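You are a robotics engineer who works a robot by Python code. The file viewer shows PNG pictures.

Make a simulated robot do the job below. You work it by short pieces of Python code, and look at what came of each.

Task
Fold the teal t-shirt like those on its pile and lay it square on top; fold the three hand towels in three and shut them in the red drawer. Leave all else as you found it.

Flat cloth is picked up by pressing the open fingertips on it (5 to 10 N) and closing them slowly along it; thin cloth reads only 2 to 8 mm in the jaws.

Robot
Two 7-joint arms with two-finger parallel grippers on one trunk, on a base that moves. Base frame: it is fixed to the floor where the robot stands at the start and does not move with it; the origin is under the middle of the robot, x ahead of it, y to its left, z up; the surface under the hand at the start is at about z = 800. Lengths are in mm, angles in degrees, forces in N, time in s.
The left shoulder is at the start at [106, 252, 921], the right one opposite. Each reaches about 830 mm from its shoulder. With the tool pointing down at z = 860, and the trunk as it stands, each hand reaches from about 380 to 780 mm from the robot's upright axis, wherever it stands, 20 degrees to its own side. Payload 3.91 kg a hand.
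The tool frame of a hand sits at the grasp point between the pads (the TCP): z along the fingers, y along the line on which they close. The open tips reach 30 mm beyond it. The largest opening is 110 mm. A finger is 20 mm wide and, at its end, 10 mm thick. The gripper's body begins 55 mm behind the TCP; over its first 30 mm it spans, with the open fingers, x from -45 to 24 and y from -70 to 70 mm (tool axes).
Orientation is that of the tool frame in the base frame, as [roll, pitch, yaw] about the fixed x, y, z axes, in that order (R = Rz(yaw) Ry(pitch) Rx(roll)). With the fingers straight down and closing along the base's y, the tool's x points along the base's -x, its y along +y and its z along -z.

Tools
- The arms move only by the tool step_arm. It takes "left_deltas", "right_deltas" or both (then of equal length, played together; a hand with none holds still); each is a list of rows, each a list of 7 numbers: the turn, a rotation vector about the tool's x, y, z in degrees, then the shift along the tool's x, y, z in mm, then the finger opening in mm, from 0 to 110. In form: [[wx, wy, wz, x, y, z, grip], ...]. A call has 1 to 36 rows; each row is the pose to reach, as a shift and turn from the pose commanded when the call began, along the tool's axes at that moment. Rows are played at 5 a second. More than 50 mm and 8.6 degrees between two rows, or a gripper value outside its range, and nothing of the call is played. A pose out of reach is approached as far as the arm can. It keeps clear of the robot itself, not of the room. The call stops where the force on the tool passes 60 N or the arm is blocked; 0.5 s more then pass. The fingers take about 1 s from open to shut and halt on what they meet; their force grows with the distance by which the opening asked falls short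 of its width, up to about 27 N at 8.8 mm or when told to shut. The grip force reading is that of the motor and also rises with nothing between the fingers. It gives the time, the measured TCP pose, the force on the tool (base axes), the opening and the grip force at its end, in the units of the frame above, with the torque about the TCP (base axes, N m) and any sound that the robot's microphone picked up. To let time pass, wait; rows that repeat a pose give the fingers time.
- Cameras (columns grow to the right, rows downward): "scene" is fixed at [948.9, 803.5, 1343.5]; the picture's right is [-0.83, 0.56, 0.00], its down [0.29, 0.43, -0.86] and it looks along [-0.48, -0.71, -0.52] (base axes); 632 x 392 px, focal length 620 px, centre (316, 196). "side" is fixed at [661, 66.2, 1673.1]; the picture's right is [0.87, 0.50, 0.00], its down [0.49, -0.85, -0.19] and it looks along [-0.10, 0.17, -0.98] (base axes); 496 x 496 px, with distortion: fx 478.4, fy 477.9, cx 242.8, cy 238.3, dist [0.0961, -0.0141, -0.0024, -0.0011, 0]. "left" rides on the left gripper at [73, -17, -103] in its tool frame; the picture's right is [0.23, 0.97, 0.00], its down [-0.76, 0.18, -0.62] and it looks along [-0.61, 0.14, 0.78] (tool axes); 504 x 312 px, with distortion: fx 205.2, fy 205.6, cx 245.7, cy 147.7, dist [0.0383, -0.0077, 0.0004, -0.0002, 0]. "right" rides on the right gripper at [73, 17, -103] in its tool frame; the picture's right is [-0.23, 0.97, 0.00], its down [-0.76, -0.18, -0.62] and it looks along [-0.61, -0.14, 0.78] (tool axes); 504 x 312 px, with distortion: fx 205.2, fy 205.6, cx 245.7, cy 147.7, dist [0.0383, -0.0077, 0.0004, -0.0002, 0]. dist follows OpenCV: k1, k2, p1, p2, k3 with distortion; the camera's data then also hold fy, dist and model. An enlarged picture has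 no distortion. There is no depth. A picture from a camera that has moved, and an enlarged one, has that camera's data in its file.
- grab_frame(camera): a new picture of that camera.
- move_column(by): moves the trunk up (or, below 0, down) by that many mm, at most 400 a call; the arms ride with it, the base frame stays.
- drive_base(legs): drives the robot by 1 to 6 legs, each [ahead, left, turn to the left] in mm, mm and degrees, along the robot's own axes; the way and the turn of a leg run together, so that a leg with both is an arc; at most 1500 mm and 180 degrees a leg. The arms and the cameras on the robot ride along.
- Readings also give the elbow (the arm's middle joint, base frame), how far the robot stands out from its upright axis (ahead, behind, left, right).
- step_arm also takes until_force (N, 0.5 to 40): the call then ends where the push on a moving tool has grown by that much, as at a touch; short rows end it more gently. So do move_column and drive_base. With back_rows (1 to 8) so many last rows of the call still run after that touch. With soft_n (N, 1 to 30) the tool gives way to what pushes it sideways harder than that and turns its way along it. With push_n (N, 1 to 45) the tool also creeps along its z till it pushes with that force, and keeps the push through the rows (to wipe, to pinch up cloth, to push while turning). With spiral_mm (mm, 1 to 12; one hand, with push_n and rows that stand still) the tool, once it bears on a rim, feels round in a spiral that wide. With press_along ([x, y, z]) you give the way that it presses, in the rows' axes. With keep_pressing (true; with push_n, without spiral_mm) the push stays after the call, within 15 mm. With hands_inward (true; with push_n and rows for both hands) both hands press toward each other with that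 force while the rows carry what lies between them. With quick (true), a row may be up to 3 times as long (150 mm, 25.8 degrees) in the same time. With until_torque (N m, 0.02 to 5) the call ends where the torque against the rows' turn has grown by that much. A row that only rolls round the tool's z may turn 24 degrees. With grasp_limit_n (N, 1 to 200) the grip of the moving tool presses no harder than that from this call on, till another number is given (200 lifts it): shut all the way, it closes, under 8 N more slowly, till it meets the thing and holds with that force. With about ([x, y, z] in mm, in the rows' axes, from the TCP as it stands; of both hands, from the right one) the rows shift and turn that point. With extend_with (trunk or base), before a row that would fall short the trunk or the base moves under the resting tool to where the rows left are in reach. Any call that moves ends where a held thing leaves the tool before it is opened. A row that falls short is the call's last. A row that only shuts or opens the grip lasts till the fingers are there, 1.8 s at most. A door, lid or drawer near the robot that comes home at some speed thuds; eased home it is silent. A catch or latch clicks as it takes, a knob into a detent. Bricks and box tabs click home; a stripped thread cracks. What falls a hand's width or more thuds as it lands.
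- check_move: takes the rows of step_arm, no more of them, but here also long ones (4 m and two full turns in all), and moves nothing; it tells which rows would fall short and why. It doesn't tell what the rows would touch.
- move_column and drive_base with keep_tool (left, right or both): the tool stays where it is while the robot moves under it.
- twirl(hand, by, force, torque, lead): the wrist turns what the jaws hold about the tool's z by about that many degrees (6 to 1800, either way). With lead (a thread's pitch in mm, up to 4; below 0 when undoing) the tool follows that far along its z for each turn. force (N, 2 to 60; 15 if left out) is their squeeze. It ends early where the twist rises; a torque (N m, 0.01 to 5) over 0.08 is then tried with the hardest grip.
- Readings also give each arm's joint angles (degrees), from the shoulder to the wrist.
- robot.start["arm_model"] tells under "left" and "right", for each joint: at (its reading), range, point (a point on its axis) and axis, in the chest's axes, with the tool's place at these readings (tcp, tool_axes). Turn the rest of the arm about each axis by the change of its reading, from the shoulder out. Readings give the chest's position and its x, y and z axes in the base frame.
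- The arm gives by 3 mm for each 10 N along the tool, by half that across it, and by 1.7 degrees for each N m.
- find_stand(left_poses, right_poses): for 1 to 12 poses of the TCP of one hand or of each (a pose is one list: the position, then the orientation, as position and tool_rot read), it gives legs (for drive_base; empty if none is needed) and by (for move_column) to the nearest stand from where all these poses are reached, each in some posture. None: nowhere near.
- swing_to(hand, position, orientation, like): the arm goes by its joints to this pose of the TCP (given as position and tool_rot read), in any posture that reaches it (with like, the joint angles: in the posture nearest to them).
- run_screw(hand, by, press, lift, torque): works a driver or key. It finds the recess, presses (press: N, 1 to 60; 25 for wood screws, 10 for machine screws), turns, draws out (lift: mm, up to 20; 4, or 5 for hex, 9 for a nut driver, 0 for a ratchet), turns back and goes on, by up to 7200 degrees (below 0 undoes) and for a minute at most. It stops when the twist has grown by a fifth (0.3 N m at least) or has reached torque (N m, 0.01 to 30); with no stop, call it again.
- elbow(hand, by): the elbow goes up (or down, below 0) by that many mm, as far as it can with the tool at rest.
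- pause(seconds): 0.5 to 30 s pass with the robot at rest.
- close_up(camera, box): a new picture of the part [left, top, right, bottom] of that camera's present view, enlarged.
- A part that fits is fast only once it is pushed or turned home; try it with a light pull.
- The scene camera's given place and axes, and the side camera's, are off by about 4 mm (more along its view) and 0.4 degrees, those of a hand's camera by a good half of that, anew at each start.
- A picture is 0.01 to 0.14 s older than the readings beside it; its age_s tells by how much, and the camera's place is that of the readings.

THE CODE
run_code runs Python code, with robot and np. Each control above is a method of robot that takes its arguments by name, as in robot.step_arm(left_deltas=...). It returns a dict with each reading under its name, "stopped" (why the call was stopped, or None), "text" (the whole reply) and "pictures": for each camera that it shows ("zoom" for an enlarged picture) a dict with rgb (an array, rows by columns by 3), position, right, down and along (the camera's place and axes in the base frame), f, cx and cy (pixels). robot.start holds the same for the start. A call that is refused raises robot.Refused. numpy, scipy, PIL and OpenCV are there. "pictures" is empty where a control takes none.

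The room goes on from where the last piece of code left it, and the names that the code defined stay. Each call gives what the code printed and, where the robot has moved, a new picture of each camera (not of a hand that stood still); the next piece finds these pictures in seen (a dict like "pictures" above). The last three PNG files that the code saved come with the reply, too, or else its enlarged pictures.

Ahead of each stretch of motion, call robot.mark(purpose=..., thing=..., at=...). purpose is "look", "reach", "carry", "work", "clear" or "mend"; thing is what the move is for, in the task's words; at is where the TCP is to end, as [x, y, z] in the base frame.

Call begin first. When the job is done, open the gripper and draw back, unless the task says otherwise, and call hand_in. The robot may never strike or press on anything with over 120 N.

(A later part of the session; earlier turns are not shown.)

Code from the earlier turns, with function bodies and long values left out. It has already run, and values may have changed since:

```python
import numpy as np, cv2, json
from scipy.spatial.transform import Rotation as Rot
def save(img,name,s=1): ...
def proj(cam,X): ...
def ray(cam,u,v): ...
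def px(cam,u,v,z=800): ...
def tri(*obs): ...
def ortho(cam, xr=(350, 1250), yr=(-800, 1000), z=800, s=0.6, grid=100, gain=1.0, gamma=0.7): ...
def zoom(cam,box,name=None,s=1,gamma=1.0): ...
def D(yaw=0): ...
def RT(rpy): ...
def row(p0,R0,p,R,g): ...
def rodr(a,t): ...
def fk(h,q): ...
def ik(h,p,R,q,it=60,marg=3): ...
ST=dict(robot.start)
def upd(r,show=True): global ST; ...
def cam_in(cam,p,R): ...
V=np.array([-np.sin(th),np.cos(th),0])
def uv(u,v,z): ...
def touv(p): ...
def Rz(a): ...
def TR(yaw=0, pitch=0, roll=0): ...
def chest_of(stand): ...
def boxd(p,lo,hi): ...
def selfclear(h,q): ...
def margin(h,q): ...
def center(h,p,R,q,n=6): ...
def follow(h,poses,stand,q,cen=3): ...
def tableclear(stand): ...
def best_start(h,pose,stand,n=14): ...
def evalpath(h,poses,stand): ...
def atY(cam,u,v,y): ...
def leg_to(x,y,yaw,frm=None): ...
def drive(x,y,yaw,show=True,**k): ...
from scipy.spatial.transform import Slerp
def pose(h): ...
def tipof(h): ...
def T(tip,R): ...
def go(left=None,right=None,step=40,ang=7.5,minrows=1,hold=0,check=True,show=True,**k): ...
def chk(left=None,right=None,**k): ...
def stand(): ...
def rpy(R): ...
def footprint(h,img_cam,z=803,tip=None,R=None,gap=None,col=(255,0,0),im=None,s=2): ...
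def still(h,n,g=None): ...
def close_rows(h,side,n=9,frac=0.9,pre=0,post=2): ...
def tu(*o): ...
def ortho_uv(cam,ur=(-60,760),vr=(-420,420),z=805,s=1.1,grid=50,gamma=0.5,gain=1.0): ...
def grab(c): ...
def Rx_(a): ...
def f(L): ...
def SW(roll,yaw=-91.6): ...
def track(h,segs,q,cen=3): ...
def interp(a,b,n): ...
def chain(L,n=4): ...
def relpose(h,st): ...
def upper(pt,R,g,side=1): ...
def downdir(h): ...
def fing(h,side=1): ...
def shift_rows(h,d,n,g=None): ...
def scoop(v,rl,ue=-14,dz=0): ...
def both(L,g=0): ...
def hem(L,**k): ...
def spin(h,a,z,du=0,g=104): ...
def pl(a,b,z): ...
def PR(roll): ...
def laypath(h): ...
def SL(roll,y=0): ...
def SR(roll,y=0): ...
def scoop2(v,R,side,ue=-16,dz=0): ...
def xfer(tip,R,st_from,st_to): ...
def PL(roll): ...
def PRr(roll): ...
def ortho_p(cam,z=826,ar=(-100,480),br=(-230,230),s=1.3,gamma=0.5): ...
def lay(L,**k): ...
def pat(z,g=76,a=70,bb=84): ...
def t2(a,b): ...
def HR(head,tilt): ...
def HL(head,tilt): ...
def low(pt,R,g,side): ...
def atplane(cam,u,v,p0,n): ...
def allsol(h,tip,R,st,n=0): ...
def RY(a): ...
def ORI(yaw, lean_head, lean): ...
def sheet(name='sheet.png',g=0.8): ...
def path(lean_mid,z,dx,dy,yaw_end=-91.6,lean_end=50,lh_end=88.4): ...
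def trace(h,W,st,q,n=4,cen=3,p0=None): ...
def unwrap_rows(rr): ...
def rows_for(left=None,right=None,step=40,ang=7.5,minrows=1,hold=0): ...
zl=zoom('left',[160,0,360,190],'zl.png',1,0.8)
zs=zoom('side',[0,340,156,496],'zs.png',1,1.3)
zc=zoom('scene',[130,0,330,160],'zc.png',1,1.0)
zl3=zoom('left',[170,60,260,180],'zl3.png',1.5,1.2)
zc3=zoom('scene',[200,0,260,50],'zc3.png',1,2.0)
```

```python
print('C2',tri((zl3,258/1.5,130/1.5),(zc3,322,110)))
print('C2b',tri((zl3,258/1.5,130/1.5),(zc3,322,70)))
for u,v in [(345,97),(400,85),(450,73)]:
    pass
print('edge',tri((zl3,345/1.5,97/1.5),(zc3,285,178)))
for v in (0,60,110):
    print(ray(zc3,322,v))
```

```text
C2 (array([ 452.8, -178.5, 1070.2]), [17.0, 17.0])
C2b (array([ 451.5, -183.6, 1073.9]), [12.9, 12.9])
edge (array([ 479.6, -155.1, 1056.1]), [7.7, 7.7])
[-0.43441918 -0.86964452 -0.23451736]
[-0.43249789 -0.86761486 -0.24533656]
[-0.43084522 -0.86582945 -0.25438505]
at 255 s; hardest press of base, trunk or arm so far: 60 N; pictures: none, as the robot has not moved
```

```python
st=stand();qR=np.array(ST['right_joint angles']);qL=np.array(ST['left_joint angles'])
def quick(h,W,st,q,n=5,cen=3):
    L=[pose(h)]+[(T(t,R),R) for t,R,g in W]
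    w,mg,cl,qs=follow(h,chain(L,n),st,np.array(q,float),cen)
    return round(w),round(mg),round(cl),np.round(qs[-1]).astype(int).tolist()
for tip in ([515,-173,1330],[560,-120,1325],[520,-100,1325],[540,-260,1325]):
  for yaw,ph in ((-115,-42),(-115,-28),(-130,-35),(-130,-55),(-145,-55)):
    print(tip,yaw,ph,quick('right',[(np.array(tip,float),TR(yaw,ph),0)],st,qR))
print('left')
for tip in ([470,-175,1095],[510,-110,1095],[470,-90,1095]):
  for yaw,ph in ((-10,65),(10,60),(25,55),(40,50)):
    print(tip,yaw,ph,quick('left',[(np.array(tip,float),TR(yaw,ph),0)],st,qL))
```

```text
[515, -173, 1330] -115 -42 (0, 9, 87, [158, 18, -88, 57, 130, -81, 163])
[515, -173, 1330] -115 -28 (0, 13, 77, [157, 3, -81, 33, 118, -102, 157])
[515, -173, 1330] -130 -35 (19, 3, 87, [167, 10, -106, 48, 138, -83, 169])
[515, -173, 1330] -130 -55 (37, 3, 87, [167, 26, -107, 74, 140, -54, 169])
[515, -173, 1330] -145 -55 (57, 3, 87, [167, 22, -107, 68, 139, -58, 169])
[560, -120, 1325] -115 -42 (0, 15, 70, [151, 1, -73, 32, 114, -88, 157])
[560, -120, 1325] -115 -28 (12, 9, 53, [155, -4, -82, 18, 124, -101, 142])
[560, -120, 1325] -130 -35 (0, 5, 59, [160, -4, -100, 27, 131, -87, 167])
[560, -120, 1325] -130 -55 (16, 3, 87, [167, 14, -113, 63, 145, -50, 169])
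[560, -120, 1325] -145 -55 (39, 3, 87, [167, 12, -113, 58, 144, -56, 169])
[520, -100, 1325] -115 -42 (0, 8, 87, [159, 8, -91, 50, 132, -77, 164])
[520, -100, 1325] -115 -28 (6, 9, 43, [158, -14, -79, 11, 115, -103, 152])
[520, -100, 1325] -130 -35 (17, 3, 68, [167, -3, -112, 36, 146, -83, 169])
[520, -100, 1325] -130 -55 (44, 3, 87, [167, 14, -110, 66, 145, -51, 169])
[520, -100, 1325] -145 -55 (11, 3, 87, [167, 17, -106, 67, 140, -59, 169])
[540, -260, 1325] -115 -42 (0, 15, 87, [150, 23, -74, 52, 119, -91, 157])
[540, -260, 1325] -115 -28 (0, 10, 87, [157, 9, -88, 28, 122, -105, 146])
[540, -260, 1325] -130 -35 (0, 4, 87, [163, 21, -99, 54, 129, -86, 168])
[540, -260, 1325] -130 -55 (3, 3, 87, [167, 35, -107, 77, 135, -56, 169])
[540, -260, 1325] -145 -55 (30, 3, 87, [167, 31, -107, 72, 135, -59, 169])
left
[470, -175, 1095] -10 65 (0, 9, 45, [130, 15, -87, 121, 38, -97, 94])
[470, -175, 1095] 10 60 (0, 10, 44, [144, 3, -96, 108, 58, -103, 112])
[470, -175, 1095] 25 55 (0, 9, 48, [151, -5, -102, 95, 74, -103, 120])
[470, -175, 1095] 40 50 (0, 9, 44, [155, -11, -108, 81, 89, -103, 124])
[510, -110, 1095] -10 65 (0, 12, 79, [124, 27, -82, 123, 35, -91, 84])
[510, -110, 1095] 10 60 (0, 12, 72, [139, 15, -94, 112, 51, -101, 104])
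[510, -110, 1095] 25 55 (0, 12, 71, [146, 7, -101, 100, 66, -103, 114])
[510, -110, 1095] 40 50 (0, 12, 68, [151, 0, -107, 87, 81, -103, 120])
[470, -90, 1095] -10 65 (0, 7, 43, [127, 30, -83, 133, 38, -96, 89])
[470, -90, 1095] 10 60 (0, 7, 43, [142, 18, -95, 122, 55, -104, 110])
[470, -90, 1095] 25 55 (0, 8, 46, [152, 10, -103, 111, 72, -103, 121])
[470, -90, 1095] 40 50 (0, 9, 49, [156, 3, -109, 98, 87, -102, 127])
at 255 s; hardest press of base, trunk or arm so far: 60 N; pictures: none, as the robot has not moved
```

```python
WR=[(np.array([590,-165,1318.]),TR(-108,-42),0)]
print(quick('right',WR,st,qR))
WL=[(np.array([440,10,1100.]),TR(-35,62),64),(np.array([445,-110,1108.]),TR(0,58),68),(np.array([470,-178,1112.]),TR(20,55),70)]
trace('left',WL,st,qL,n=4)
WR3=[(tipof('right')*0.4+WR[0][0]*0.6,TR(-101,-42),0),(WR[0][0]*0.95+tipof('right')*0.05,TR(-107,-42),0),WR[0]]
chk(left=WL,right=WR3)
```

```text
(15, 9, 58, [151, 1, -78, 19, 122, -93, 140])
   0 [116, 76, -77, 112, 136, -49, -47] clr 206 elb [ 138.  427. 1119.]
   4 [122, 67, -74, 140, 62, -56, 51] clr 75 elb [ 182.  406. 1135.]
   8 [144, 20, -92, 126, 58, -98, 105] clr 15 elb [ 313.  192. 1257.]
   12 [153, -2, -101, 97, 74, -100, 116] clr 52 elb [ 294.   63. 1300.]
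  err 1 marg 3 clear 15
13 right hand would fall short: row 7, 8, 9, 10, 11, 12, 13 (row 7: the arm is stretched; short by 9.0 mm and 1.0 degrees; the last pose is in reach with the trunk moved by 50.0 mm; with extend_with the robot looks for a place from which the rows are in reach)
at 255 s; hardest press of base, trunk or arm so far: 60 N; pictures: scene, side
```

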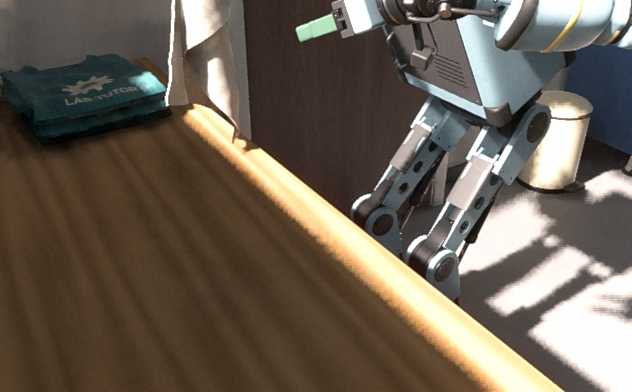

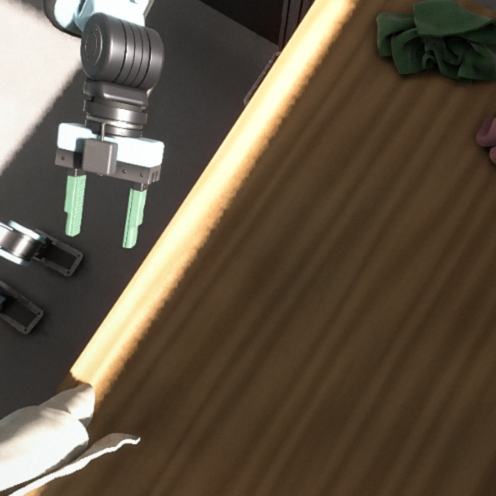

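```python
WR=[(np.array([578,-170,1308.]),TR(-110,-48),0)]
print(quick('right',WR,st,qR))
WL=[(np.array([465,15,1100.]),TR(-42,58),64),(np.array([465,-105,1110.]),TR(-5,52),68),(np.array([468,-182,1114.]),TR(20,52),70)]
trace('left',WL,st,qL,n=4)
WR3=[(tipof('right')*0.4+WR[0][0]*0.6,TR(-102,-46),0),(WR[0][0]*0.95+tipof('right')*0.05,TR(-109,-48),0),WR[0]]
chk(left=WL,right=WR3)
```

```text
(0, 15, 87, [145, 11, -70, 41, 116, -85, 151])
   0 [116, 76, -77, 112, 136, -49, -47] clr 206 elb [ 138.  427. 1119.]
   4 [124, 67, -75, 131, 77, -51, 32] clr 116 elb [ 186.  404. 1139.]
   8 [138, 25, -85, 122, 60, -95, 92] clr 44 elb [ 319.  217. 1224.]
   12 [153, -2, -100, 96, 76, -99, 114] clr 55 elb [ 295.   63. 1299.]
  err 0 marg 11 clear 44
13 every row is in reach
at 255 s; hardest press of base, trunk or arm so far: 60 N; pictures: scene, side
```

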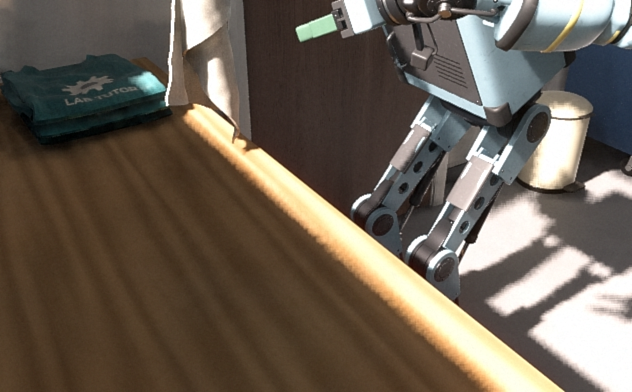

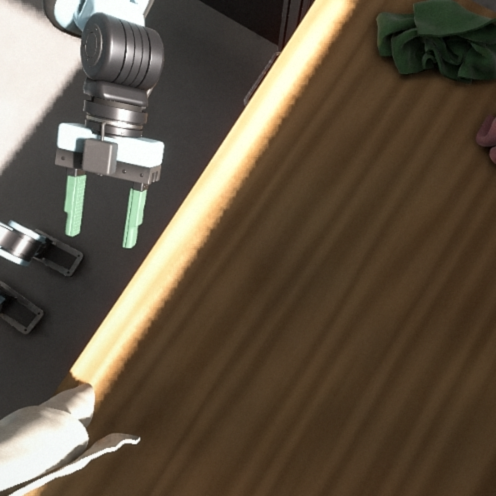

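```python
robot.mark(purpose='reach',thing='white hand towel (second corner)',at=[float(x) for x in T(WL[-1][0],WL[-1][1])])
r=go(left=WL,right=WR3,minrows=15)
zl=zoom('left',[150,0,370,190],'zl.png',1.3,1.0)
```

```text
t 258.8 stopped: None
  left [446.7, -190.0, 1133.4] [-179.9, 51.9, -159.5] F [0.8, 0.4, -0.7] gap 69.7 gf 0.1 q [150, -2, -95, 96, 74, -105, 114] elb [313.0, 64.8, 1282.0]
  right [570.8, -191.2, 1327.7] [-179.7, -47.7, 69.7] F [-0.2, 0.3, -0.9] gap 3.9 gf 26.5 q [151, 13, -86, 43, 131, -80, 149] elb [290.0, -444.2, 1292.9]
  base [-51.8, -135.6, -1.6] chest [3.5, -137.0, 1123.5] bow 28.7 travel [-378.0, 136.0]
at 259 s; hardest press of base, trunk or arm so far: 60 N; pictures: scene, right, left, side, zl.png
```

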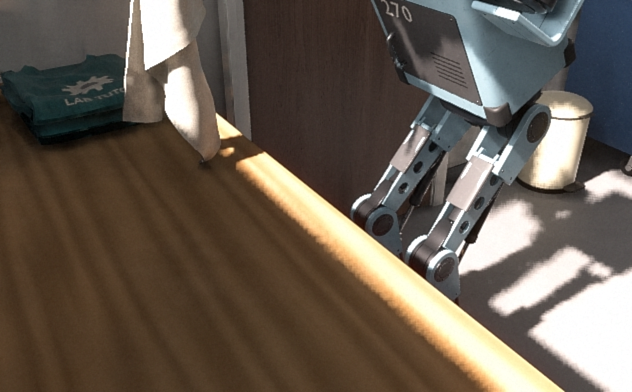

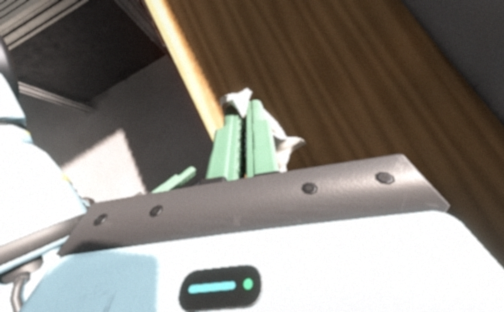

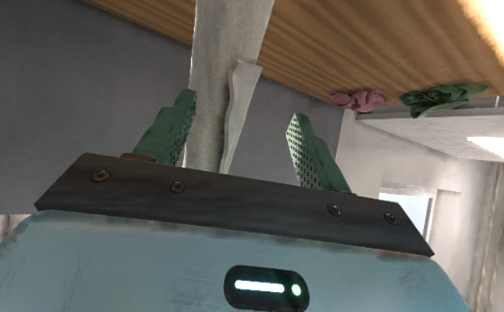

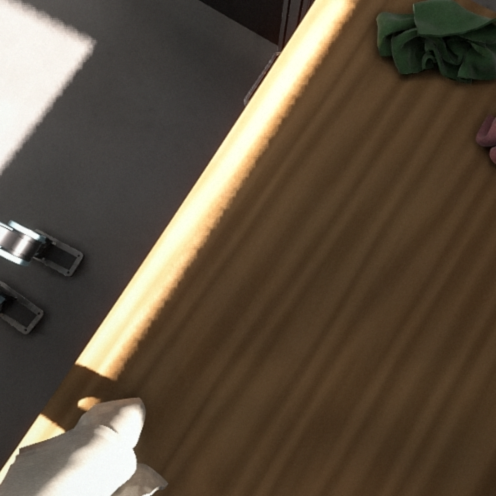

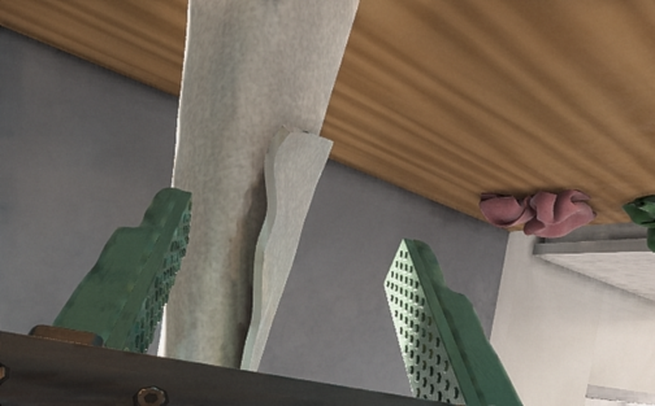

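```python
zc=zoom('scene',[160,0,240,60],'zc.png',1,1.3)
zl=zoom('left',[190,40,290,180],'zl.png',1.5,0.9)
zs=zoom('side',[0,400,96,496],'zs.png',1,1.6)
```

```text
at 260 s; hardest press of base, trunk or arm so far: 60 N; pictures: zc.png, zl.png, zs.png
```

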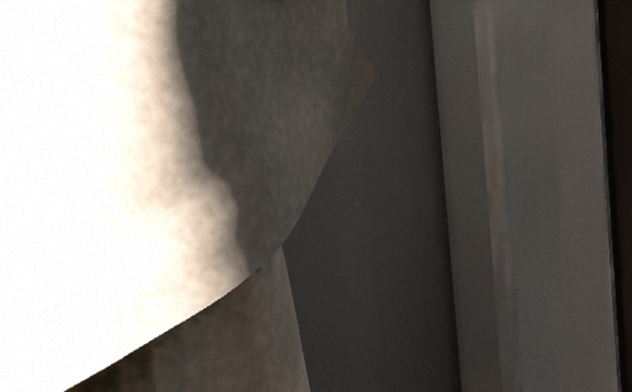

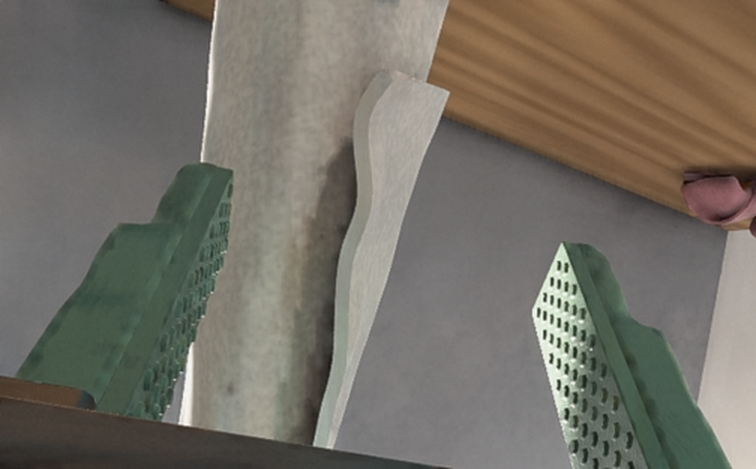

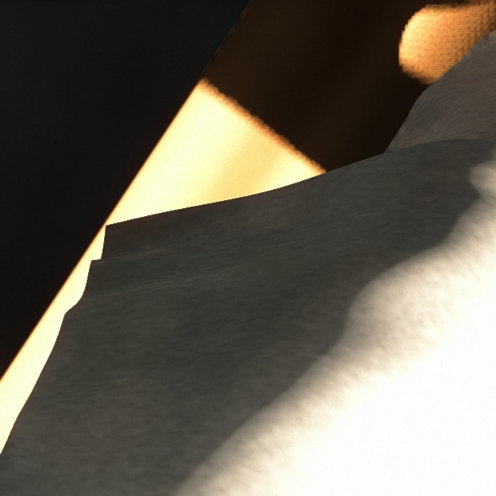

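```python
C2,e=tri((zl,388/1.5,71/1.5),(zc,378,70),(zs,106,226));print(C2,e)
print(tri((zl,388/1.5,71/1.5),(zc,378,70)),tri((zl,388/1.5,71/1.5),(zs,106,226)))
print('long edge',tri((zl,448/1.5,92/1.5),(zc,283,245)))
print('edge',tri((zl,363/1.5,120/1.5),(zs,92,262)),tri((zl,347/1.5,260/1.5),(zs,64,318)),tri((zl,325/1.5,440/1.5),(zs,0,455)))
p,R=pose('left');print('C2 in tool',R.inv().apply(C2-p))
```

```text
[ 501.1 -174.5 1065.5] [3.3, 2.0, 4.1]
(array([ 499.5, -178.9, 1066.2]), [0.3, 0.3]) (array([ 501. , -174.3, 1063.7]), [3.5, 3.5])
long edge (array([ 551.3, -131.7, 1041.1]), [0.3, 0.3])
edge (array([ 505.9, -176.9, 1076.6]), [3.4, 3.4]) (array([ 516. , -172.1, 1113.2]), [1.4, 1.4]) (array([ 532.1, -167.9, 1168.5]), [4.6, 4.6])
C2 in tool [18.64244225 -4.3822921  86.27441604]
at 260 s; hardest press of base, trunk or arm so far: 60 N; pictures: none, as the robot has not moved
```

```python
g=np.array([527,-159,1083.]);Rg=TR(28,60)
print(quick('left',[(g,Rg,44)],st,ST['left_joint angles']))
robot.mark(purpose='reach',thing='white hand towel (second corner)',at=[float(x) for x in T(g,Rg)])
d=Rg.apply([0,0,1])
r=go(left=[(g-d*32,TR(25,57),58),(g,Rg,44),(g,Rg,0)],step=18,minrows=7,hold=4)
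zl=zoom('left',[170,40,320,180],'zl.png',1.3,0.9)
```

```text
(0, 15, 55, [149, -6, -109, 88, 69, -99, 117])
t 262.3 stopped: None
  left [503.7, -172.1, 1098.2] [-179.7, 59.9, -152.3] F [0.2, 0.1, -0.7] gap 3.0 gf 26.9 q [146, -4, -105, 90, 65, -104, 117] elb [323.1, 52.0, 1258.9]
  right [570.4, -192.0, 1328.0] [-179.7, -47.7, 69.7] F [-0.2, 0.1, -1.0] gap 3.9 gf 26.8 q [151, 13, -86, 43, 131, -80, 149] elb [288.9, -444.0, 1292.9]
  base [-51.8, -135.7, -1.6] chest [3.3, -137.5, 1122.5] bow 28.8 travel [-378.0, 136.0]
at 263 s; hardest press of base, trunk or arm so far: 60 N; pictures: scene, left, side, zl.png
```

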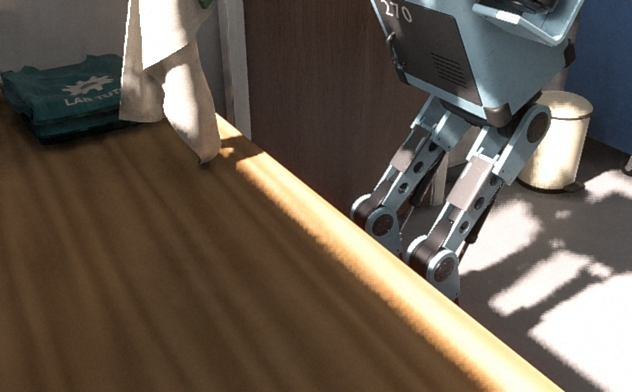

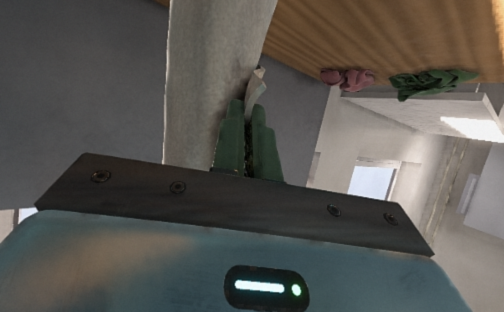

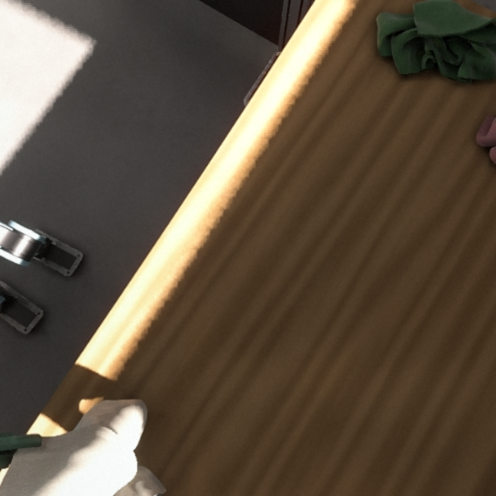

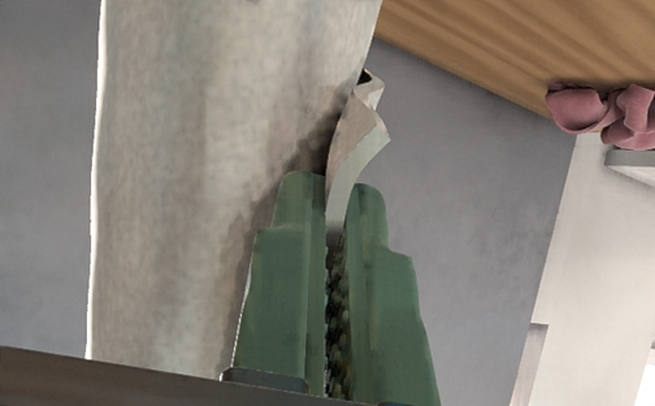

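```python
vc=-77
WL=[(np.array([495,-80,1135.]),TR(-18,45),0),(np.array([440,5,1195.]),TR(-62,22,6),0),(uv(-42,vc+113,1230),TR(-91.6,5,10),0)]
WR=[(np.array([535,-185,1295.]),TR(-102,-52),0),(np.array([455,-192,1258.]),TR(-95,-58),0),(uv(-42,vc-124,1230),TR(-91.6,-62),0)]
trace('left',WL,st,ST['left_joint angles']);trace('right',WR,st,ST['right_joint angles'])
chk(left=WL,right=WR)
```

```text
0 [148, -5, -108, 88, 68, -99, 117] clr 60 elb [ 308.   47. 1272.]
   4 [141, 34, -83, 114, 73, -81, 67] clr 86 elb [ 295.  266. 1230.]
   8 [145, 41, -74, 99, 109, -97, 6] clr 150 elb [ 263.  306. 1242.]
   12 [161, 41, -89, 94, 120, -105, -30] clr 139 elb [ 223.  305. 1301.]
  err 0 marg 9 clear 60
   0 [149, 12, -81, 40, 127, -82, 149] clr 107 elb [ 289. -436. 1288.]
   4 [141, 22, -69, 60, 123, -81, 151] clr 153 elb [ 293. -497. 1250.]
   8 [135, 37, -68, 88, 130, -70, 154] clr 180 elb [ 270. -574. 1206.]
   12 [133, 45, -70, 104, 134, -59, 154] clr 139 elb [ 246. -610. 1191.]
  err 0 marg 18 clear 107
18 every row is in reach
at 263 s; hardest press of base, trunk or arm so far: 60 N; pictures: scene, side
```

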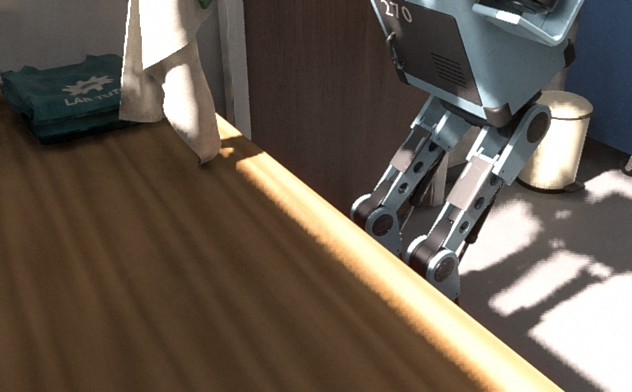

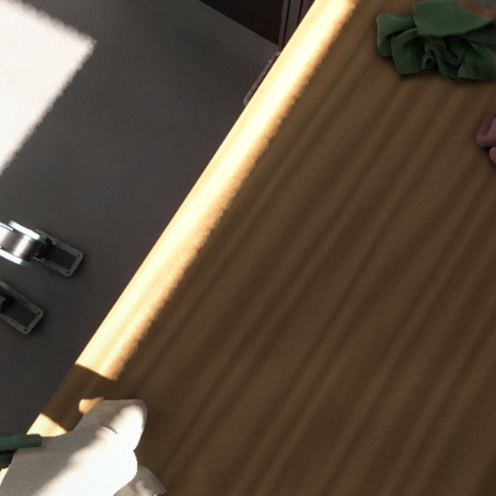

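```python
robot.mark(purpose='work',thing='white hand towel (spread it)',at=[float(x) for x in T(WL[-1][0],WL[-1][1])])
r=go(left=WL,right=WR,hold=3)
print(tipof('left'),tipof('right'),np.linalg.norm(tipof('left')-tipof('right')))
```

```text
t 266.8 stopped: None
  left [397.8, 54.5, 1260.4] [170.0, 5.1, 88.8] F [1.0, 0.0, -1.3] gap 3.0 gf 27.0 q [156, 41, -79, 96, 117, -111, -26] elb [248.0, 304.0, 1280.0]
  right [397.2, -210.5, 1243.4] [-179.9, -62.0, 88.3] F [-0.2, 0.3, -0.6] gap 3.9 gf 27.1 q [139, 46, -78, 105, 140, -56, 151] elb [240.0, -616.1, 1209.0]
  base [-51.8, -135.7, -1.6] chest [3.5, -137.5, 1123.3] bow 28.7 travel [-378.0, 136.0]
[ 403.    51.8 1231. ] [ 397.9 -184.  1229.3] 235.86127278550842
at 267 s; hardest press of base, trunk or arm so far: 60 N; pictures: scene, right, left, side
```

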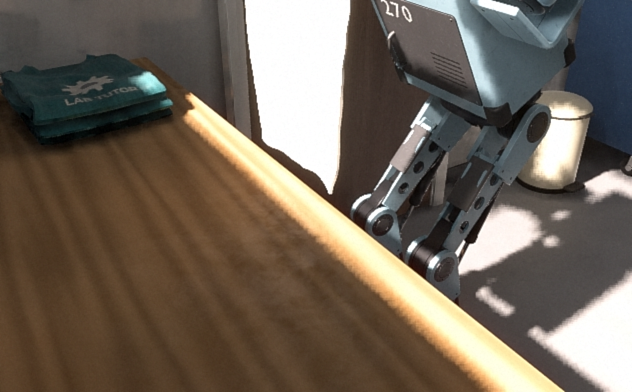

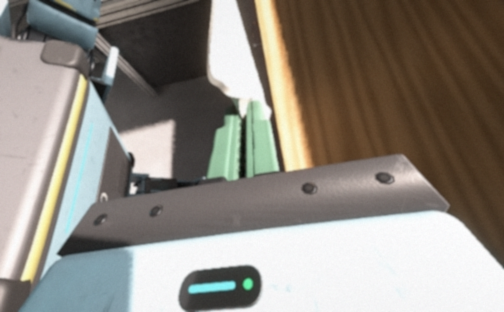

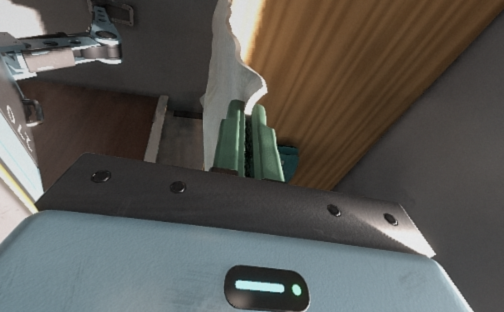

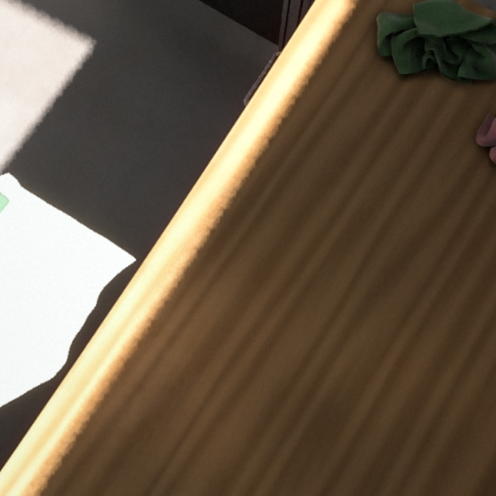

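```python
zc=zoom('scene',[220,60,400,220],'zc.png',1,1.5)
zs=zoom('side',[0,160,260,420],'zs.png',1,2.5)
```

```text
at 270 s; hardest press of base, trunk or arm so far: 60 N; pictures: zc.png, zs.png
```

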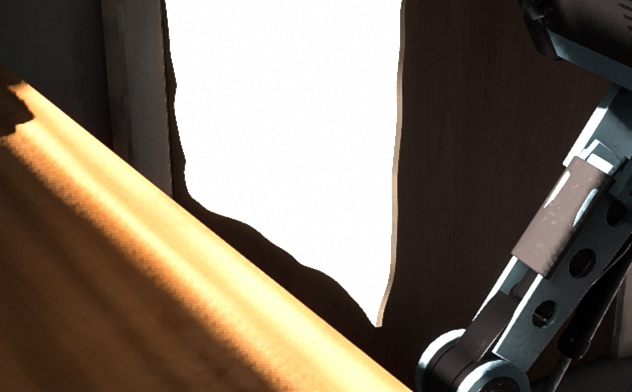

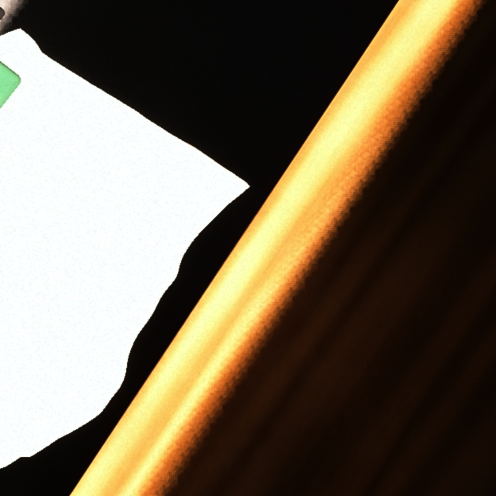

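```python
a=tri((zc,378,326),(zs,249,186));b=tri((zc,189,195),(zs,105,410));print(a,b,touv(a[0]),touv(b[0]))
print('top-left corner',atplane(zs,20,30,np.array([412,0,0]),np.array([1,0,0])))
print(ST['left_wrist_force'],ST['right_wrist_force'])
```

```text
(array([420.1,  83.2, 807.9]), [0.3, 0.3]) (array([ 424.9, -156.8,  813.2]), [5.7, 5.7]) [-26.8  67. ] [ -15.3 -172.8]
top-left corner [ 412.   83. 1258.]
[1.0, 0.0, -1.3] [-0.2, 0.3, -0.6]
at 270 s; hardest press of base, trunk or arm so far: 60 N; pictures: none, as the robot has not moved
```

```python
vl,vr=vc+116,vc-127
robot.mark(purpose='work',thing='white hand towel (lay it out)',at=[float(x) for x in T(uv(298,vl,915),SL(0))])
RR=TR(-91.6,-58)
r=go(left=[(uv(-54,vl,1185),SL(5),0),(uv(-35,vl,1100),SL(0),0)],right=[(uv(-54,vr,1185),TR(-91.6,-60),0),(uv(-35,vr,1100),RR,0)],show=False)
b=stand();r=drive(b[0]+155,b[1]-4.3,-1.6,show=False)
print(stand(),touv(tipof('left')),touv(tipof('right')),ST['right_elbow'])
r=go(left=[(uv(220,vl,1015),SL(0),0),(uv(298,vl,915),SL(0),0)],right=[(uv(222,vr,1015),TR(-91.6,-56),0),(uv(301,vr,915),TR(-91.6,-55),0)],step=25)
```

```text
(106.5, -138.6, -1.8) [117.9  40. ] [ 119.4 -203.1] [394.0, -635.0, 1158.9]
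t 277.5 stopped: None
  left [744.3, 44.9, 944.9] [179.9, -0.2, 88.3] F [0.7, -0.1, -0.6] gap 3.0 gf 27.1 q [123, 27, -95, 68, 94, -89, -50] elb [493.9, 225.9, 1137.0]
  right [740.8, -221.8, 932.1] [179.7, -55.0, 88.6] F [0.0, 0.3, -0.4] gap 3.9 gf 27.3 q [108, 27, -84, 64, 131, -59, 110] elb [467.9, -528.8, 1061.1]
  base [106.7, -138.6, -1.8] chest [156.9, -142.4, 1124.6] bow 28.6 travel [-378.0, 136.0]
at 278 s; hardest press of base, trunk or arm so far: 60 N; pictures: scene, right, left, side
```

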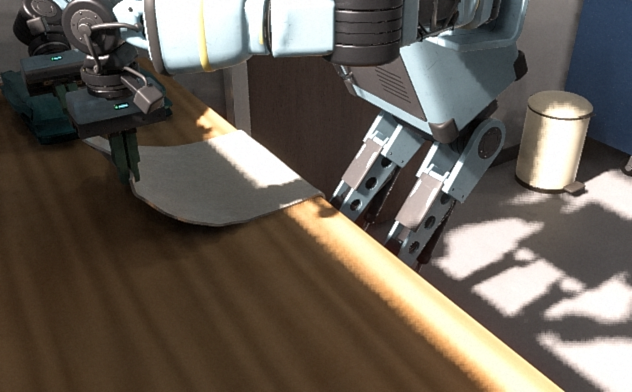

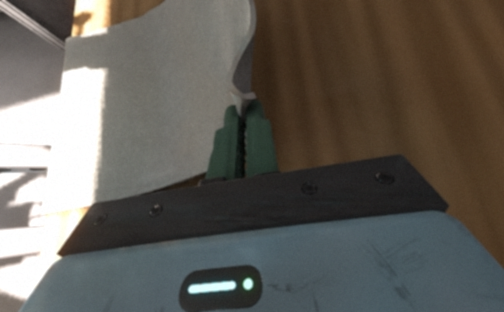

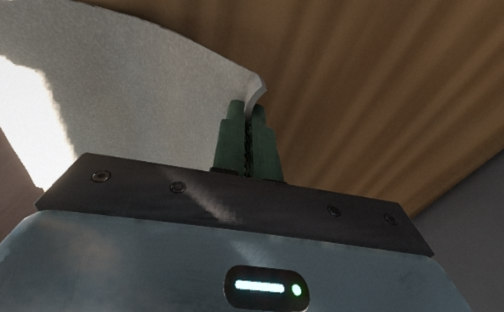

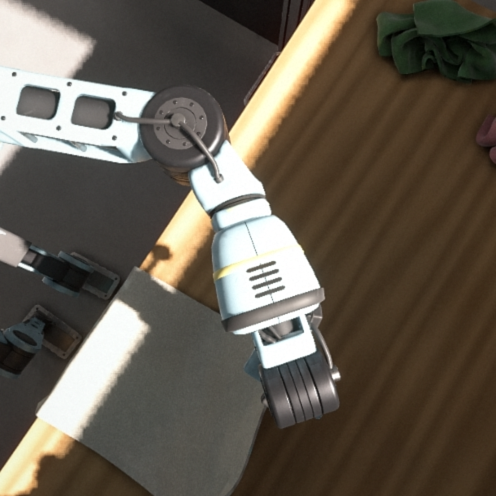

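```python
S=seen['side'];Cc=seen['scene']
a=tri((S,134,267),(Cc,324,195));b=tri((S,36,414),(Cc,241,131));print(a,b,touv(a[0]),touv(b[0]))
for p in [(134,267),(85,340),(36,414)]: print(touv(px(S,*p,z=803)))
print(touv(px(Cc,324,195,803)),touv(px(Cc,241,131,803)))
```

```text
(array([431.1,  68.3, 800.8]), [1.1, 1.1]) (array([ 430. , -222.3,  806.9]), [3.7, 3.7]) [-15.4  52.4] [  -8.4 -238.1]
[-15.8  52.8]
[-15.2 -98.4]
[ -13.  -238.2]
[-12.2  55.4] [  -8.  -246.1]
at 278 s; hardest press of base, trunk or arm so far: 60 N; pictures: none, as the robot has not moved
```

```python
zc=zoom('scene',[100,100,350,255],'zc.png',1.5,0.7)
zc2=zoom('scene',[290,170,360,225],'zc2.png',1,0.8)
zs=zoom('side',[90,230,190,330],'zs.png',1,0.8)
```

```text
at 278 s; hardest press of base, trunk or arm so far: 60 N; pictures: zc.png, zc2.png, zs.png
```

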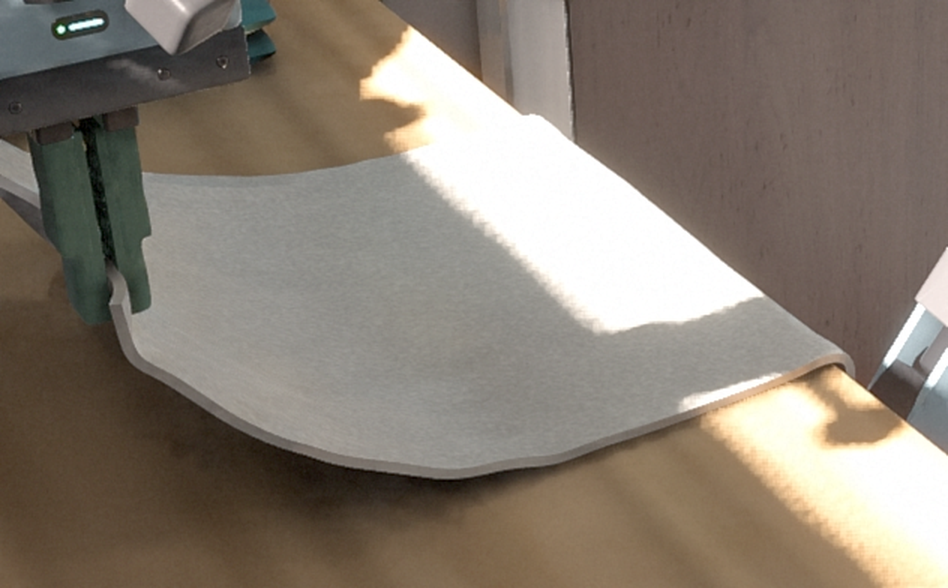

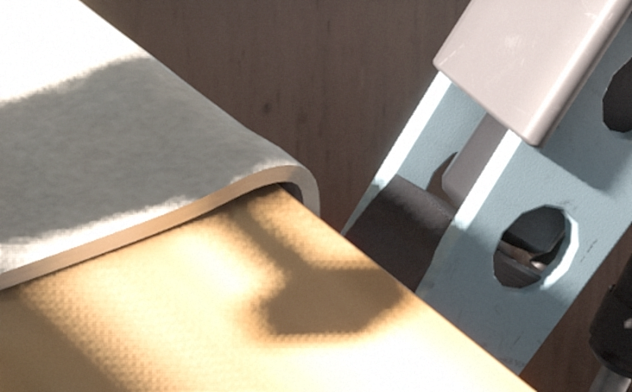

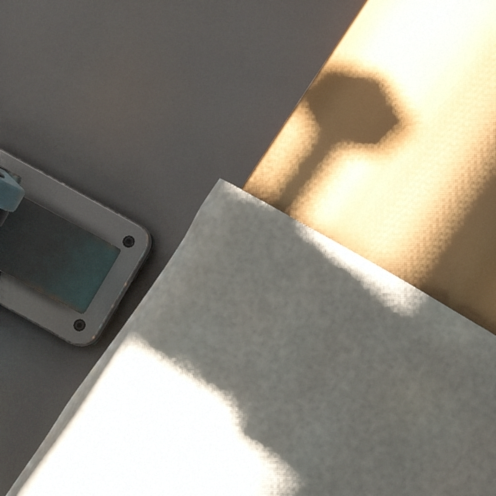

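```python
pts=[(112,272),(122,315),(132,358),(200,400),(270,440),(350,462),(450,473),(550,462),(640,430),(740,398),(828,360),(848,362),(853,375)]
vs=np.linspace(66,54,len(pts))
P=[]
for (a,b),v in zip(pts,vs):
    X=atplane(zc,a/1.5,b/1.5,uv(0,v,800),np.r_[V[:2],0] if len(V)==3 else np.r_[V,0]);P.append(X);print(touv(X),round(X[2]))
P=np.array(P);print(np.round(np.cumsum(np.linalg.norm(np.diff(P,axis=0),axis=1))))
```

```text
[302.3  66. ] 947
[301.3  64.9] 929
[300.3  63.9] 910
[278.3  63.3] 885
[254.4  61.6] 858
[224.4  60.8] 837
[183.4  59.6] 816
[138.4  59.4] 805
[95.4 58.2] 805
[45.4 56.8] 804
[-0.6 55.5] 807
[-11.5  55.2] 802
[-15.5  54.1] 794
[ 18.  37.  70. 107. 143. 189. 236. 279. 329. 375. 387. 396.]
at 278 s; hardest press of base, trunk or arm so far: 60 N; pictures: none, as the robot has not moved
```

```python
RE=TR(-1.6,0,52); slr=Slerp([0,1],Rot.concatenate([TR(-91.6,-55),RE]))
ue=-42; uf=ue+305
path1=[(332,915,0,0),(300,922,4,0.05),(uf+2,916,14,0.18),(uf-33,894,30,0.45),(uf-66,862,44,0.75),(uf-95,834,51,0.95),(uf-109,819,52,1.0)]
WL=[(uv(u,vl,z),SL(ro),0) for u,z,ro,s in path1]
WR=[(uv(u+3,vr,z+3),slr(s),0) for u,z,ro,s in path1]
trace('left',WL,stand(),ST['left_joint angles'],n=2);trace('right',WR,stand(),ST['right_joint angles'],n=2)
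chk(left=WL,right=WR,step=20)
```

```text
0 [123, 27, -95, 66, 95, -89, -51] clr 175 elb [ 493.  224. 1138.]
   2 [122, 20, -94, 51, 95, -90, -59] clr 171 elb [ 504.  187. 1135.]
   4 [123, 29, -94, 71, 92, -87, -48] clr 176 elb [ 488.  237. 1140.]
   6 [123, 39, -94, 93, 82, -81, -34] clr 187 elb [ 462.  287. 1135.]
   8 [118, 47, -95, 116, 59, -75, -17] clr 173 elb [ 433.  328. 1112.]
   10 [108, 52, -97, 129, 30, -77, -3] clr 153 elb [ 411.  347. 1070.]
   12 [97, 53, -98, 134, 11, -80, 3] clr 147 elb [ 393.  353. 1032.]
   14 [91, 54, -96, 135, 6, -81, 3] clr 143 elb [ 382.  355. 1012.]
  err 0 marg 9 clear 143
   0 [106, 26, -80, 63, 128, -61, 111] clr 189 elb [ 464. -524. 1055.]
   2 [105, 19, -73, 47, 124, -69, 106] clr 186 elb [ 478. -482. 1051.]
   4 [102, 25, -70, 63, 119, -66, 110] clr 192 elb [ 463. -518. 1039.]
   6 [98, 30, -67, 75, 114, -63, 105] clr 198 elb [ 446. -544. 1022.]
   8 [92, 33, -65, 84, 109, -61, 85] clr 203 elb [ 427. -561. 1000.]
   10 [86, 36, -63, 92, 103, -59, 62] clr 206 elb [ 406. -574.  976.]
   12 [81, 38, -63, 98, 99, -56, 46] clr 206 elb [ 387. -584.  959.]
   14 [78, 39, -63, 100, 96, -55, 42] clr 206 elb [ 377. -588.  950.]
  err 0 marg 36 clear 186
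17 every row is in reach
at 278 s; hardest press of base, trunk or arm so far: 60 N; pictures: scene, side
```

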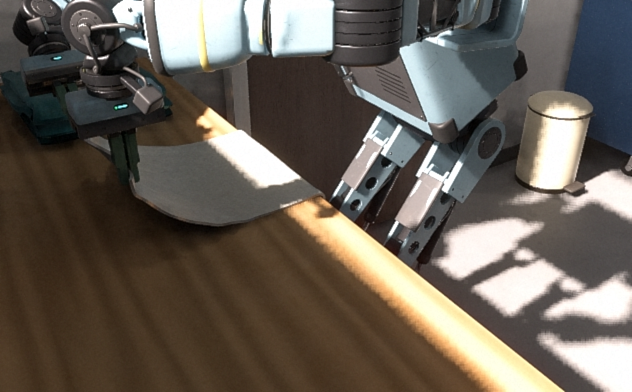

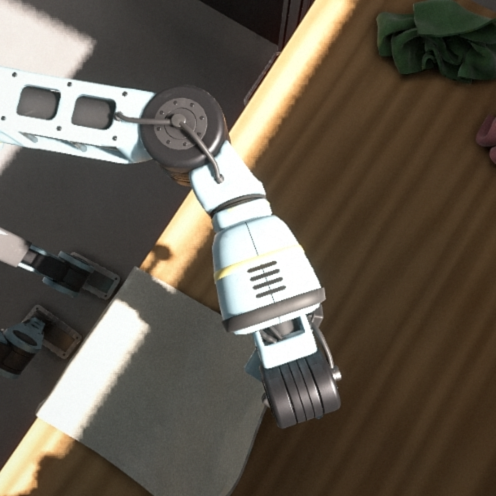

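```python
dv=[0,-1,-3,-5,-7,-8,-8]
WL=[(uv(u+(2 if i==0 else 0),vl+dv[i],z),SL(ro),0) for i,(u,z,ro,s) in enumerate(path1)]
WR=[(uv(u+3+(2 if i==0 else 0),vr+dv[i],z+3),slr(s),0) for i,(u,z,ro,s) in enumerate(path1)]
robot.mark(purpose='work',thing='white hand towel (first fold)',at=[float(x) for x in T(WL[-1][0],WL[-1][1])])
r=go(left=WL,right=WR,step=18)
zc=zoom('scene',[100,100,350,255],'zc.png',1.5,0.7)
```

```text
t 282.4 stopped: None
  left [575.8, 42.9, 838.0] [128.2, 0.5, 88.5] F [0.6, -1.0, -0.8] gap 2.8 gf 27.5 q [106, 50, -112, 136, 8, -81, 13] elb [414.0, 341.0, 1051.0]
  right [595.0, -224.1, 840.7] [128.1, -0.5, 178.3] F [-0.1, 1.7, -0.4] gap 4.1 gf 27.5 q [92, 44, -82, 101, 108, -44, 39] elb [397.0, -609.2, 1002.0]
  base [106.7, -138.6, -1.8] chest [157.0, -142.1, 1123.9] bow 28.7 travel [-378.0, 136.0]
at 282 s; hardest press of base, trunk or arm so far: 60 N; pictures: scene, right, left, side, zc.png
```

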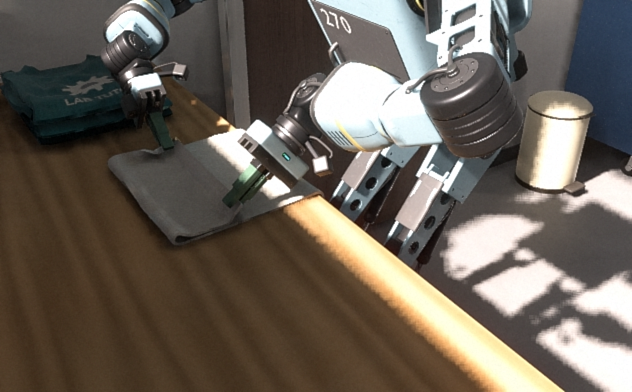

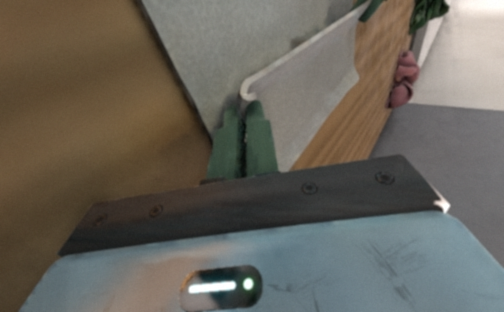

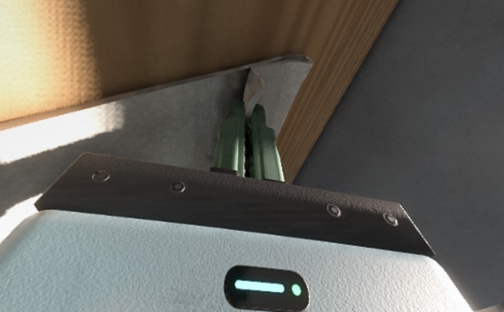

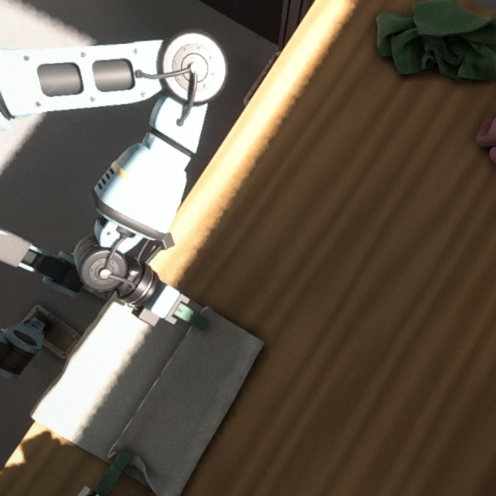

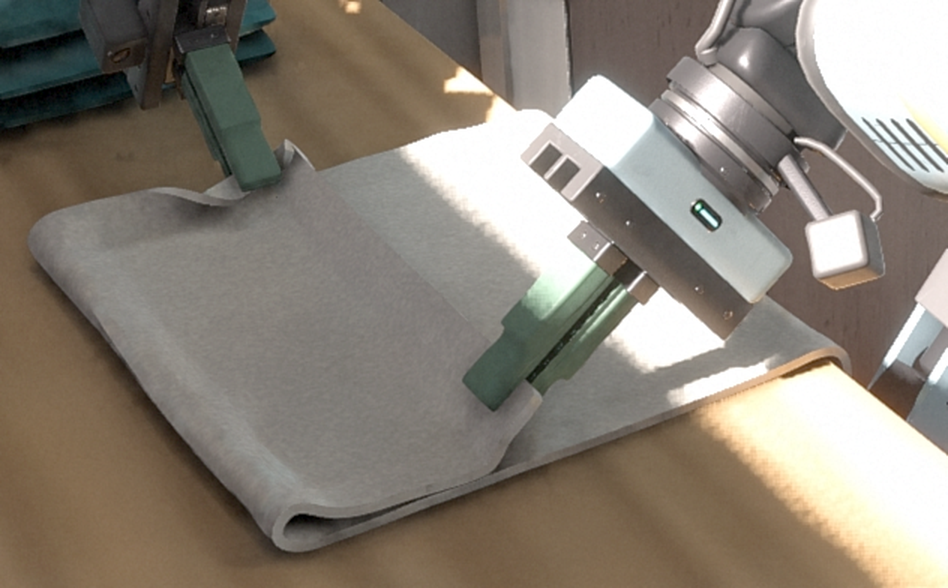

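```python
im=ortho_uv(seen['side'],ur=(-80,340),vr=(-330,130),z=808,s=2.0,grid=50,gamma=0.7)
print(type(im))
try:
    save(im,'o.png')
except Exception as e: print(e)
```

```text
<class 'numpy.ndarray'>
at 282 s; hardest press of base, trunk or arm so far: 60 N; pictures: o.png
```

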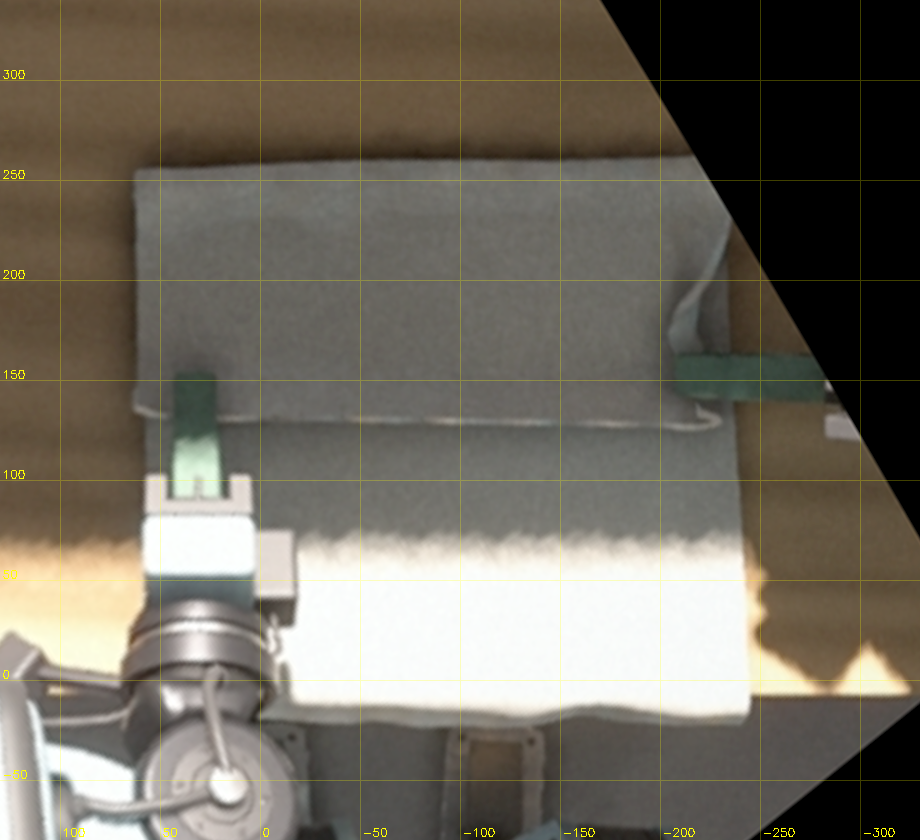

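```python
vL,vR=19,-209
def sandw(h,v,yw=0,roll=78):
    R=SL(roll,-yw) if h=='left' else SR(roll,yw)
    return scoop2(v,R,-1 if h=='left' else 1),R
for bx in (-60,-110,-160):
  for yw in (0,20):
    stn=(bx,-85,-1.6)
    for h,v in (('left',vL),('right',vR)):
        W,R=sandw(h,v,yw)
        S_=SL if h=='left' else SR; sg=-1 if h=='left' else 1
        W2=W+[(uv(30,v,860),S_(50,sg*yw*0.6),0),(uv(100,v,925),S_(5,0),0)]
        P=chain([(T(t,R_),R_) for t,R_,g in W2],2)
        print(bx,yw,h,evalpath(h,P,stn))
print(np.round(sandw('left',vL)[0][0][0]), SL(78).apply([0,0,1]),SL(78,-20).apply([0,0,1]),SR(78,20).apply([0,0,1]))
```

```text
-60 0 left (0, 15, 147, [[86, 36, -111, 122, -31, -95, 17], [111, 24, -74, 79, 77, -99, -37]])
-60 0 right (0, 13, 148, [[88, 28, -113, 119, -28, -99, 18], [109, 17, -69, 76, 72, -102, -36]])
-60 20 left (0, 14, 153, [[88, 48, -113, 124, -41, -67, 19], [116, 25, -82, 79, 83, -94, -36]])
-60 20 right (0, 16, 157, [[89, 41, -113, 122, -38, -72, 17], [115, 19, -80, 76, 81, -95, -34]])
-110 0 left (0, 19, 176, [[93, 34, -113, 115, -25, -89, 22], [114, 17, -75, 61, 76, -96, -47]])
-110 0 right (0, 18, 176, [[94, 26, -114, 112, -22, -93, 22], [113, 11, -72, 57, 73, -97, -46]])
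-110 20 left (0, 22, 172, [[93, 46, -112, 117, -38, -61, 22], [119, 18, -85, 61, 85, -91, -46]])
-110 20 right (0, 23, 173, [[94, 38, -113, 115, -34, -66, 21], [117, 12, -82, 57, 81, -92, -45]])
-160 0 left (0, 23, 159, [[97, 32, -113, 107, -21, -82, 24], [117, 5, -77, 34, 76, -92, -62]])
-160 0 right (0, 19, 140, [[98, 24, -114, 104, -18, -85, 25], [118, -4, -72, 23, 71, -91, -64]])
-160 20 left (0, 27, 154, [[95, 43, -110, 108, -35, -54, 24], [121, 6, -89, 34, 87, -88, -62]])
-160 20 right (0, 19, 137, [[96, 36, -111, 106, -31, -59, 23], [120, -4, -84, 23, 83, -89, -64]])
[438.  35. 804.] [ 0.97776624 -0.02731148 -0.20791169] [ 0.90945864 -0.36008015 -0.20791169] [ 0.92814079  0.30875135 -0.20791169]
at 282 s; hardest press of base, trunk or arm so far: 60 N; pictures: none, as the robot has not moved
```

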